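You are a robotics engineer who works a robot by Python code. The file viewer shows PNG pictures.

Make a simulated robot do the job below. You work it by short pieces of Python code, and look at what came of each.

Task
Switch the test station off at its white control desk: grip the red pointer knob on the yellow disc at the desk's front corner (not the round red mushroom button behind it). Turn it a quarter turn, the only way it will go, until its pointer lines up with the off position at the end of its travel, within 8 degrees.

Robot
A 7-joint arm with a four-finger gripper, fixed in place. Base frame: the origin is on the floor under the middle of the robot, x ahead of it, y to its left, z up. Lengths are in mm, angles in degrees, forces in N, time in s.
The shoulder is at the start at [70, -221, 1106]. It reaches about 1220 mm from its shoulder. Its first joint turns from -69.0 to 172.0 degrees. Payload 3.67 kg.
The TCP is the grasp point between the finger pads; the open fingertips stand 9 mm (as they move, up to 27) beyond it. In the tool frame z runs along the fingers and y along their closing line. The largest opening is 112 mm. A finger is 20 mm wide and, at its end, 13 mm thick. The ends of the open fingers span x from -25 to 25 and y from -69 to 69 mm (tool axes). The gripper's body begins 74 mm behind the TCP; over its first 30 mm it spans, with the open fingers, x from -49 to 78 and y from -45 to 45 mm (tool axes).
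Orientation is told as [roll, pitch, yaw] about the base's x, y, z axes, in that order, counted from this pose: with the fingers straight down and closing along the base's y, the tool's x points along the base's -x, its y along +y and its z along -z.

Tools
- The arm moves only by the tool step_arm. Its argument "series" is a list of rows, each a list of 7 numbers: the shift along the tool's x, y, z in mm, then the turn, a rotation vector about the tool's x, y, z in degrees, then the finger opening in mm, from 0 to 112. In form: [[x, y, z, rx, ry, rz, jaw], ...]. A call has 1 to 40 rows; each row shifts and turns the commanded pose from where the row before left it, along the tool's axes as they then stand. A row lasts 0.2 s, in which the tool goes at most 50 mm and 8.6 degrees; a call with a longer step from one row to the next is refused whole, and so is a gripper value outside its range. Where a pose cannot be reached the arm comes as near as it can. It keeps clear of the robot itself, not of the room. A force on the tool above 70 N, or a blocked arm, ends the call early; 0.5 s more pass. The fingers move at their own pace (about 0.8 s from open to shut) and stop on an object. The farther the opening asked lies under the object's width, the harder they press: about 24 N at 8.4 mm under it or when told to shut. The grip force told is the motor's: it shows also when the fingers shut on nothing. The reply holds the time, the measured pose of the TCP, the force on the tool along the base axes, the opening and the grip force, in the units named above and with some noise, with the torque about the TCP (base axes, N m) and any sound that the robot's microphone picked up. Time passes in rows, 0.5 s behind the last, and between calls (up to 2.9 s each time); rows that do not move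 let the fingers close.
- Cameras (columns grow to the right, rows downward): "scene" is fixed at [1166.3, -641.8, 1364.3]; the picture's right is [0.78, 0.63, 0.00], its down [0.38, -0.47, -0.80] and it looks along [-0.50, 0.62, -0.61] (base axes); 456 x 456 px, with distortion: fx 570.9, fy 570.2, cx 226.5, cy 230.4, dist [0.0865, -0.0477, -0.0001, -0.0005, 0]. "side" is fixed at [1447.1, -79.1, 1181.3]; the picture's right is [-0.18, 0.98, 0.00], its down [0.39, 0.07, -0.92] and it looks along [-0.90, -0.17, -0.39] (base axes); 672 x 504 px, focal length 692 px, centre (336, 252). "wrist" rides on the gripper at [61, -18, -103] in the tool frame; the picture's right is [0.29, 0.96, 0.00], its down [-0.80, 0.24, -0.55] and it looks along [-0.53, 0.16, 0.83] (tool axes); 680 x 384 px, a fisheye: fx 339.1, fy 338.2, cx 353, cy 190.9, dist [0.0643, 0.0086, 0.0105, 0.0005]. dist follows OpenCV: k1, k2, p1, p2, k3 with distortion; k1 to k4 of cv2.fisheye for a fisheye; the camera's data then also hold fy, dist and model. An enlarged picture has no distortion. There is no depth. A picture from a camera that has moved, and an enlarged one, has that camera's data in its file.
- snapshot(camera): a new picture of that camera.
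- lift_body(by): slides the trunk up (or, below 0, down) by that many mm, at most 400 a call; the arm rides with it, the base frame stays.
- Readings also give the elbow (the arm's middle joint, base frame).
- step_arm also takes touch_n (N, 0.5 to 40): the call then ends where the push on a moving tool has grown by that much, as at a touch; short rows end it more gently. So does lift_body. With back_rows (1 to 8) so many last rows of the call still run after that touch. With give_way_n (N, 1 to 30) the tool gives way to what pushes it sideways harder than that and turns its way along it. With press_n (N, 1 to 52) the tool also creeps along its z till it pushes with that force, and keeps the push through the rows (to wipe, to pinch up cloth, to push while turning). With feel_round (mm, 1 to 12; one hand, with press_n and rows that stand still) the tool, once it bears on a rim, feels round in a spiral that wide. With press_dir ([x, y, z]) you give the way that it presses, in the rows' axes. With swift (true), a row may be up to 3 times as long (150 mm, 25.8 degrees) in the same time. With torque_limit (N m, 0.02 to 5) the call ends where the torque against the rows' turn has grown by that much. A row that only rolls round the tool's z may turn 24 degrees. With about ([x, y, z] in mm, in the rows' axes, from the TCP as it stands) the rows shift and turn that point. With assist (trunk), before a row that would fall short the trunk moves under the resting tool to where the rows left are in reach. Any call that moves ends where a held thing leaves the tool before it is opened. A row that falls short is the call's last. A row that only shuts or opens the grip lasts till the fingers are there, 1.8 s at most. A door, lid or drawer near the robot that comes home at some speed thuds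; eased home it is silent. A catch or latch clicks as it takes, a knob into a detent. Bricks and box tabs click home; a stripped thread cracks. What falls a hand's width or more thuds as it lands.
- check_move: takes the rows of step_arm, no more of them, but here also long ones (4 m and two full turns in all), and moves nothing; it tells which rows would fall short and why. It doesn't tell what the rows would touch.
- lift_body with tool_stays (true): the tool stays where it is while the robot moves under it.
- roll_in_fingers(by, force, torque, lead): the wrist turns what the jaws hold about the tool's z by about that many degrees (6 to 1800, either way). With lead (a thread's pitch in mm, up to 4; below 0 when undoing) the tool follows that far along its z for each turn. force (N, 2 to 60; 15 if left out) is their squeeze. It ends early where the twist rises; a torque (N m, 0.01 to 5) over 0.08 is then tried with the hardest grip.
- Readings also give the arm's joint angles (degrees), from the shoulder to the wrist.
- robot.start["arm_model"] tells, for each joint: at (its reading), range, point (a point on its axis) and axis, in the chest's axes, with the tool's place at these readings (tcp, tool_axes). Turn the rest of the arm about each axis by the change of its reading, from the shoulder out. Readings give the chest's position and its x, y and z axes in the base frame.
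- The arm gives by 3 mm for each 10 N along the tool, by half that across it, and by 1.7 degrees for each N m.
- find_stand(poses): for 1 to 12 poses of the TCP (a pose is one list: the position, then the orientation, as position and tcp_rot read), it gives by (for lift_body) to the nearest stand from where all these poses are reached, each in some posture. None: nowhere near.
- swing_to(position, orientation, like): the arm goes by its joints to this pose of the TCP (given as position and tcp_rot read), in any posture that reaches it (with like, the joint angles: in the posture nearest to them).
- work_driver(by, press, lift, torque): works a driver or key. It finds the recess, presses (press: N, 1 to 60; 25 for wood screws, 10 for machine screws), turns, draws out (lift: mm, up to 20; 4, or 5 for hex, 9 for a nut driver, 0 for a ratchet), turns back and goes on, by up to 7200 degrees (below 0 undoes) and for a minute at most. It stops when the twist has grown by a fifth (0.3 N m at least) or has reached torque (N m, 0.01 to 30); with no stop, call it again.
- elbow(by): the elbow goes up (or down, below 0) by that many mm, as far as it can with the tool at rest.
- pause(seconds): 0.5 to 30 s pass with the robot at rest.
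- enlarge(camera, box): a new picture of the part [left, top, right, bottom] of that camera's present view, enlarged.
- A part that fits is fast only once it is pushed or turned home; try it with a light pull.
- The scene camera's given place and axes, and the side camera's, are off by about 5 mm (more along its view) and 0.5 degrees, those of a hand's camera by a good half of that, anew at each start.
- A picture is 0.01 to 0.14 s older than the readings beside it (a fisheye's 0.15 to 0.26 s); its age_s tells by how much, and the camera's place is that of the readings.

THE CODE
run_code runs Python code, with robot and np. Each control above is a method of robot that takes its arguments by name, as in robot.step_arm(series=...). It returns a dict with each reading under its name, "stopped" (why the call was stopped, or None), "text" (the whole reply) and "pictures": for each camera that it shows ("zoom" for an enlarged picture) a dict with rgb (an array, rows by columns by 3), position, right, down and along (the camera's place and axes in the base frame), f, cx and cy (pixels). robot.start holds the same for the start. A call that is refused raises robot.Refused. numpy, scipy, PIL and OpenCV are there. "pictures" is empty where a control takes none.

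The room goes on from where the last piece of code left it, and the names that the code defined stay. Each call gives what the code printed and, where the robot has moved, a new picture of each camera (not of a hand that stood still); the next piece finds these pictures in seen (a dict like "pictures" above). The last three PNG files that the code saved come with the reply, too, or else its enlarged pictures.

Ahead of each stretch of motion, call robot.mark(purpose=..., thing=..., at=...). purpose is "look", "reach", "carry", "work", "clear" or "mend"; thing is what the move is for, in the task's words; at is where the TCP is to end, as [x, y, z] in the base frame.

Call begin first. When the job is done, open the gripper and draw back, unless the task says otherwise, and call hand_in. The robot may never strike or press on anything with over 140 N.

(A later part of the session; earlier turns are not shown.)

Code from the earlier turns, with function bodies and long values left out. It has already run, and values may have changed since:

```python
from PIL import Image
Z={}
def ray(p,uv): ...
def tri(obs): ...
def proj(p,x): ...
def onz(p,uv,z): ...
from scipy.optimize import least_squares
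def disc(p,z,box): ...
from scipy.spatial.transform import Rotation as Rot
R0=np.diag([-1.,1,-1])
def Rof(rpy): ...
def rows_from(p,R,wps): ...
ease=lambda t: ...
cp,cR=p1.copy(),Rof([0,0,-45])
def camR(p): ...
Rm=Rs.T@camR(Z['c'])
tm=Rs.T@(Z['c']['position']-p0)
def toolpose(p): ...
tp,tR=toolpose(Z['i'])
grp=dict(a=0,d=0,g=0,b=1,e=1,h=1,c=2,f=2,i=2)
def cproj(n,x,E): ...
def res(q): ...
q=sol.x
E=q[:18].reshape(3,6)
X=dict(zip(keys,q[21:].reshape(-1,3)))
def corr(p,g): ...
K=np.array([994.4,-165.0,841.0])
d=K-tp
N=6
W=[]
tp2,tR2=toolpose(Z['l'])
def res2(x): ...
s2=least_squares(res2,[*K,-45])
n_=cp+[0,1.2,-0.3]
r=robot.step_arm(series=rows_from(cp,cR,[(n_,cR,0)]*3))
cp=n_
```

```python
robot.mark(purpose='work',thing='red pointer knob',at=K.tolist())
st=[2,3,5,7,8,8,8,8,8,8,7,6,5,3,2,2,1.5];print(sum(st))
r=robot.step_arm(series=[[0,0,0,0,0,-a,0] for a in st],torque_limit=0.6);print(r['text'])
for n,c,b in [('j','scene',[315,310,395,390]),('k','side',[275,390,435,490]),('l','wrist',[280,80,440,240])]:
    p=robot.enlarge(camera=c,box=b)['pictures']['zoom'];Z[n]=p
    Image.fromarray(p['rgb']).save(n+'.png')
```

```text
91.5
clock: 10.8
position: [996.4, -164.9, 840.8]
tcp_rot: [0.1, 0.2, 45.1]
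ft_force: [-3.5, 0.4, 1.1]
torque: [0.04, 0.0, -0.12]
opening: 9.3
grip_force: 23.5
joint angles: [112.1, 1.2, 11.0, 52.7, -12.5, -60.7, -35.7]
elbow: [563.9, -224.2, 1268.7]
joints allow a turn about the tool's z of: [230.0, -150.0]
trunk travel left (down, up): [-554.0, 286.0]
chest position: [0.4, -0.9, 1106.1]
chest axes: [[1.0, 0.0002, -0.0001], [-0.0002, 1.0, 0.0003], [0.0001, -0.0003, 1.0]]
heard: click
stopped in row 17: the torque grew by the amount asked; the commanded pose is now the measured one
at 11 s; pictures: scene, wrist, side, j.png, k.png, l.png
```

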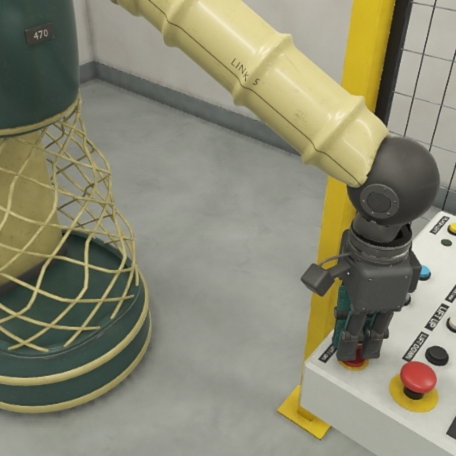

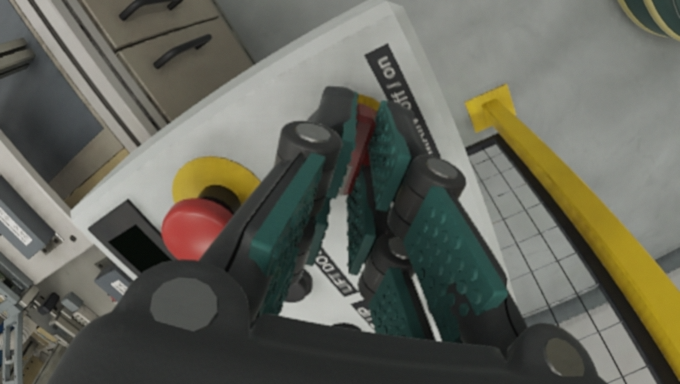

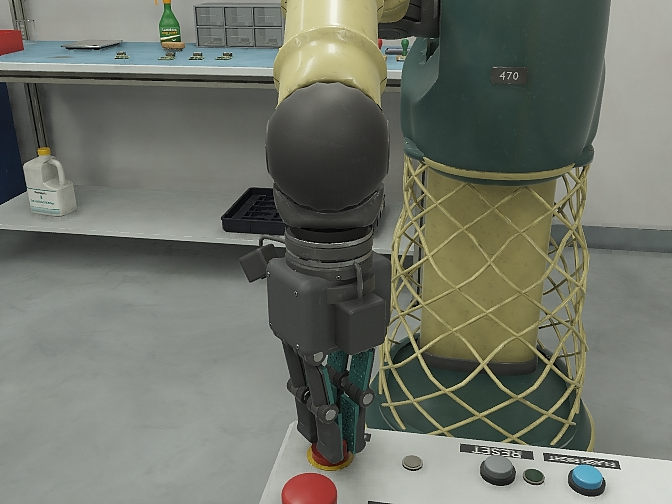

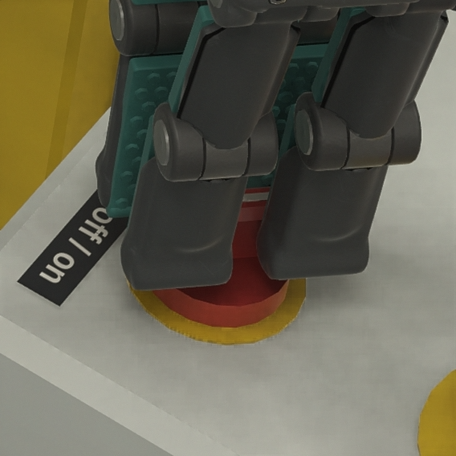

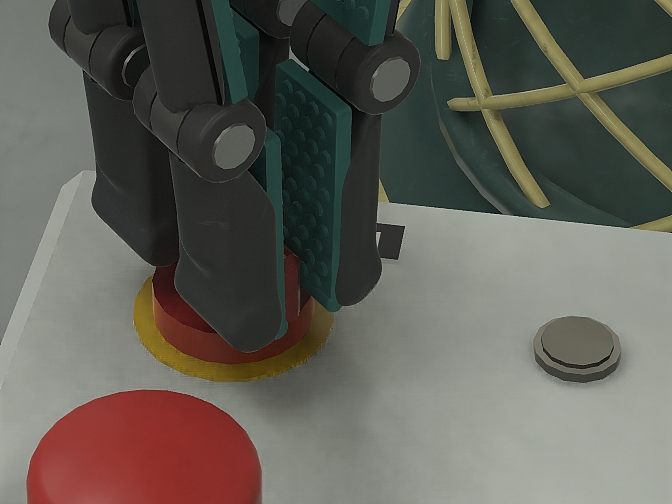

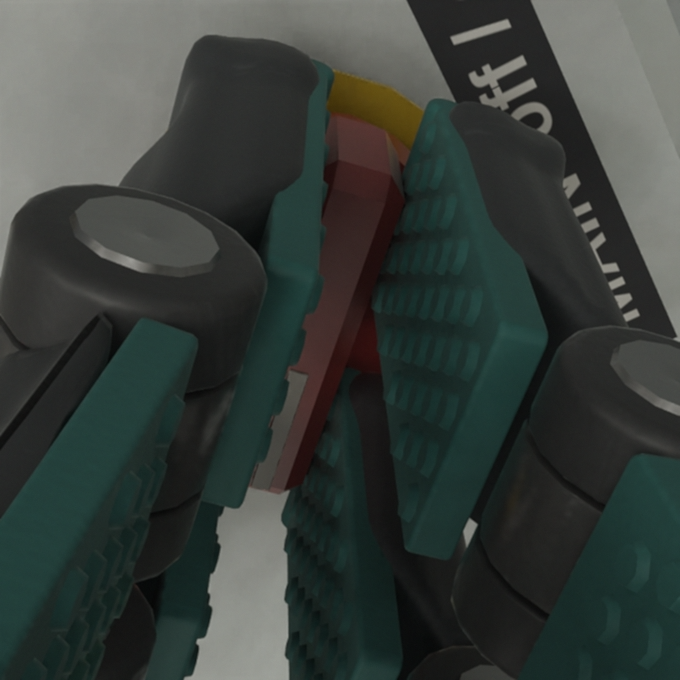

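```python
cp=np.array(r['position']);cR=Rof(r['tcp_rot'])
end=cp+[-50,0,140]
W=[(cp,cR,36)]
N=8
for i in range(1,N+1):
    s=ease(i/N)
    W.append((cp+[-50*s*s,0,140*s],cR,36 if i<4 else 36+(112-36)*(i-3)/(N-3)))
robot.mark(purpose='clear',thing='red pointer knob',at=end.tolist())
r=robot.step_arm(series=rows_from(cp,cR,W));print(r['text'])
for n,c,b in [('m','scene',[310,310,400,400]),('n','side',[280,405,390,490]),('o','scene',[290,200,456,456])]:
    p=robot.enlarge(camera=c,box=b)['pictures']['zoom'];Z[n]=p
    Image.fromarray(p['rgb']).save(n+'.png')
```

```text
clock: 13.2
position: [944.8, -162.9, 980.1]
tcp_rot: [0.1, 0.2, 45.1]
ft_force: [0.4, 0.1, -0.1]
torque: [0.01, -0.01, 0.0]
opening: 111.6
grip_force: 0.1
joint angles: [126.9, 2.3, 11.3, 65.2, -11.9, -63.1, -34.6]
elbow: [506.3, -234.7, 1390.5]
joints allow a turn about the tool's z of: [180.0, -160.0]
trunk travel left (down, up): [-554.0, 286.0]
chest position: [0.6, -0.7, 1106.0]
chest axes: [[1.0, 0.0001, -0.0003], [-0.0001, 1.0, 0.0001], [0.0003, -0.0001, 1.0]]
at 13 s; pictures: scene, wrist, side, m.png, n.png, o.png
```

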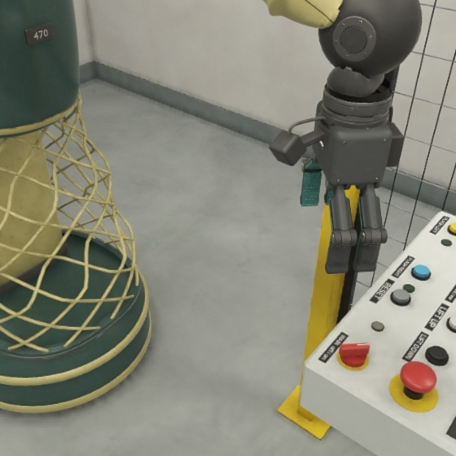

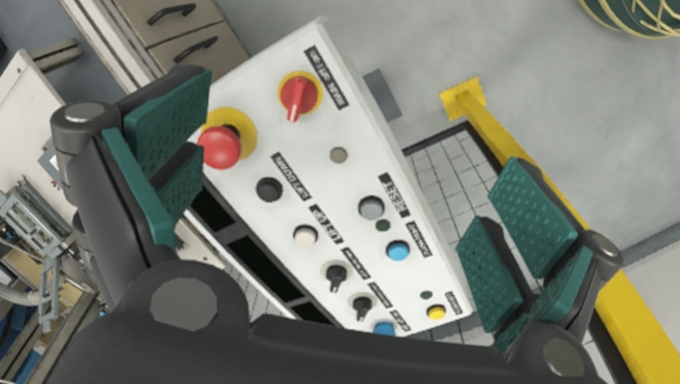

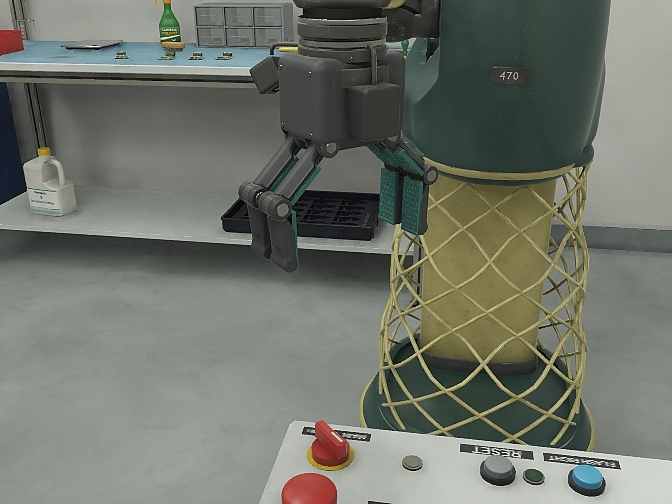

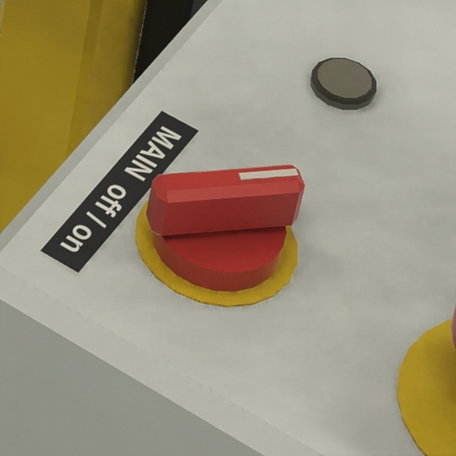

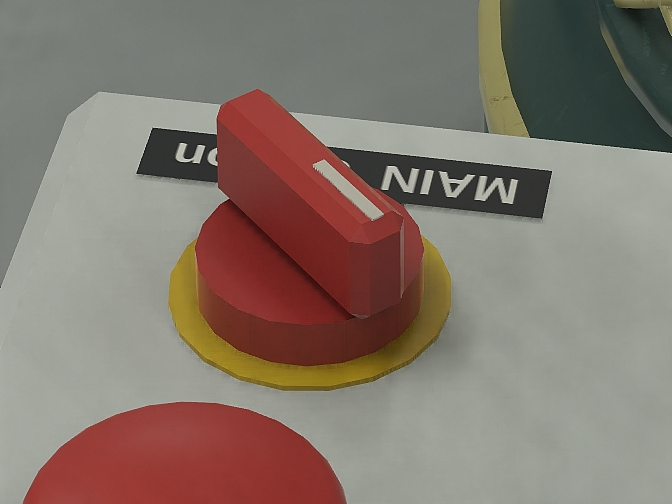

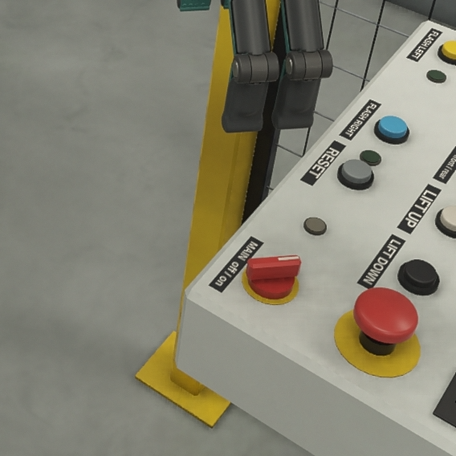

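```python
a=tri([(corr(Z['m'],0),(240,177)),(corr(Z['n'],1),(319,164))])[0];b=tri([(corr(Z['m'],0),(297,173)),(corr(Z['n'],1),(378,217))])[0]
f=lambda v:np.degrees(np.arctan2(v[1],v[0]))
print(f(X['so']-X['si']),f(b-a))
```

```text
-45.26519775903325 44.39568346574336
at 13 s; pictures: none, as the robot has not moved
```

Request:
hand_in()

```text
Handed in.
```

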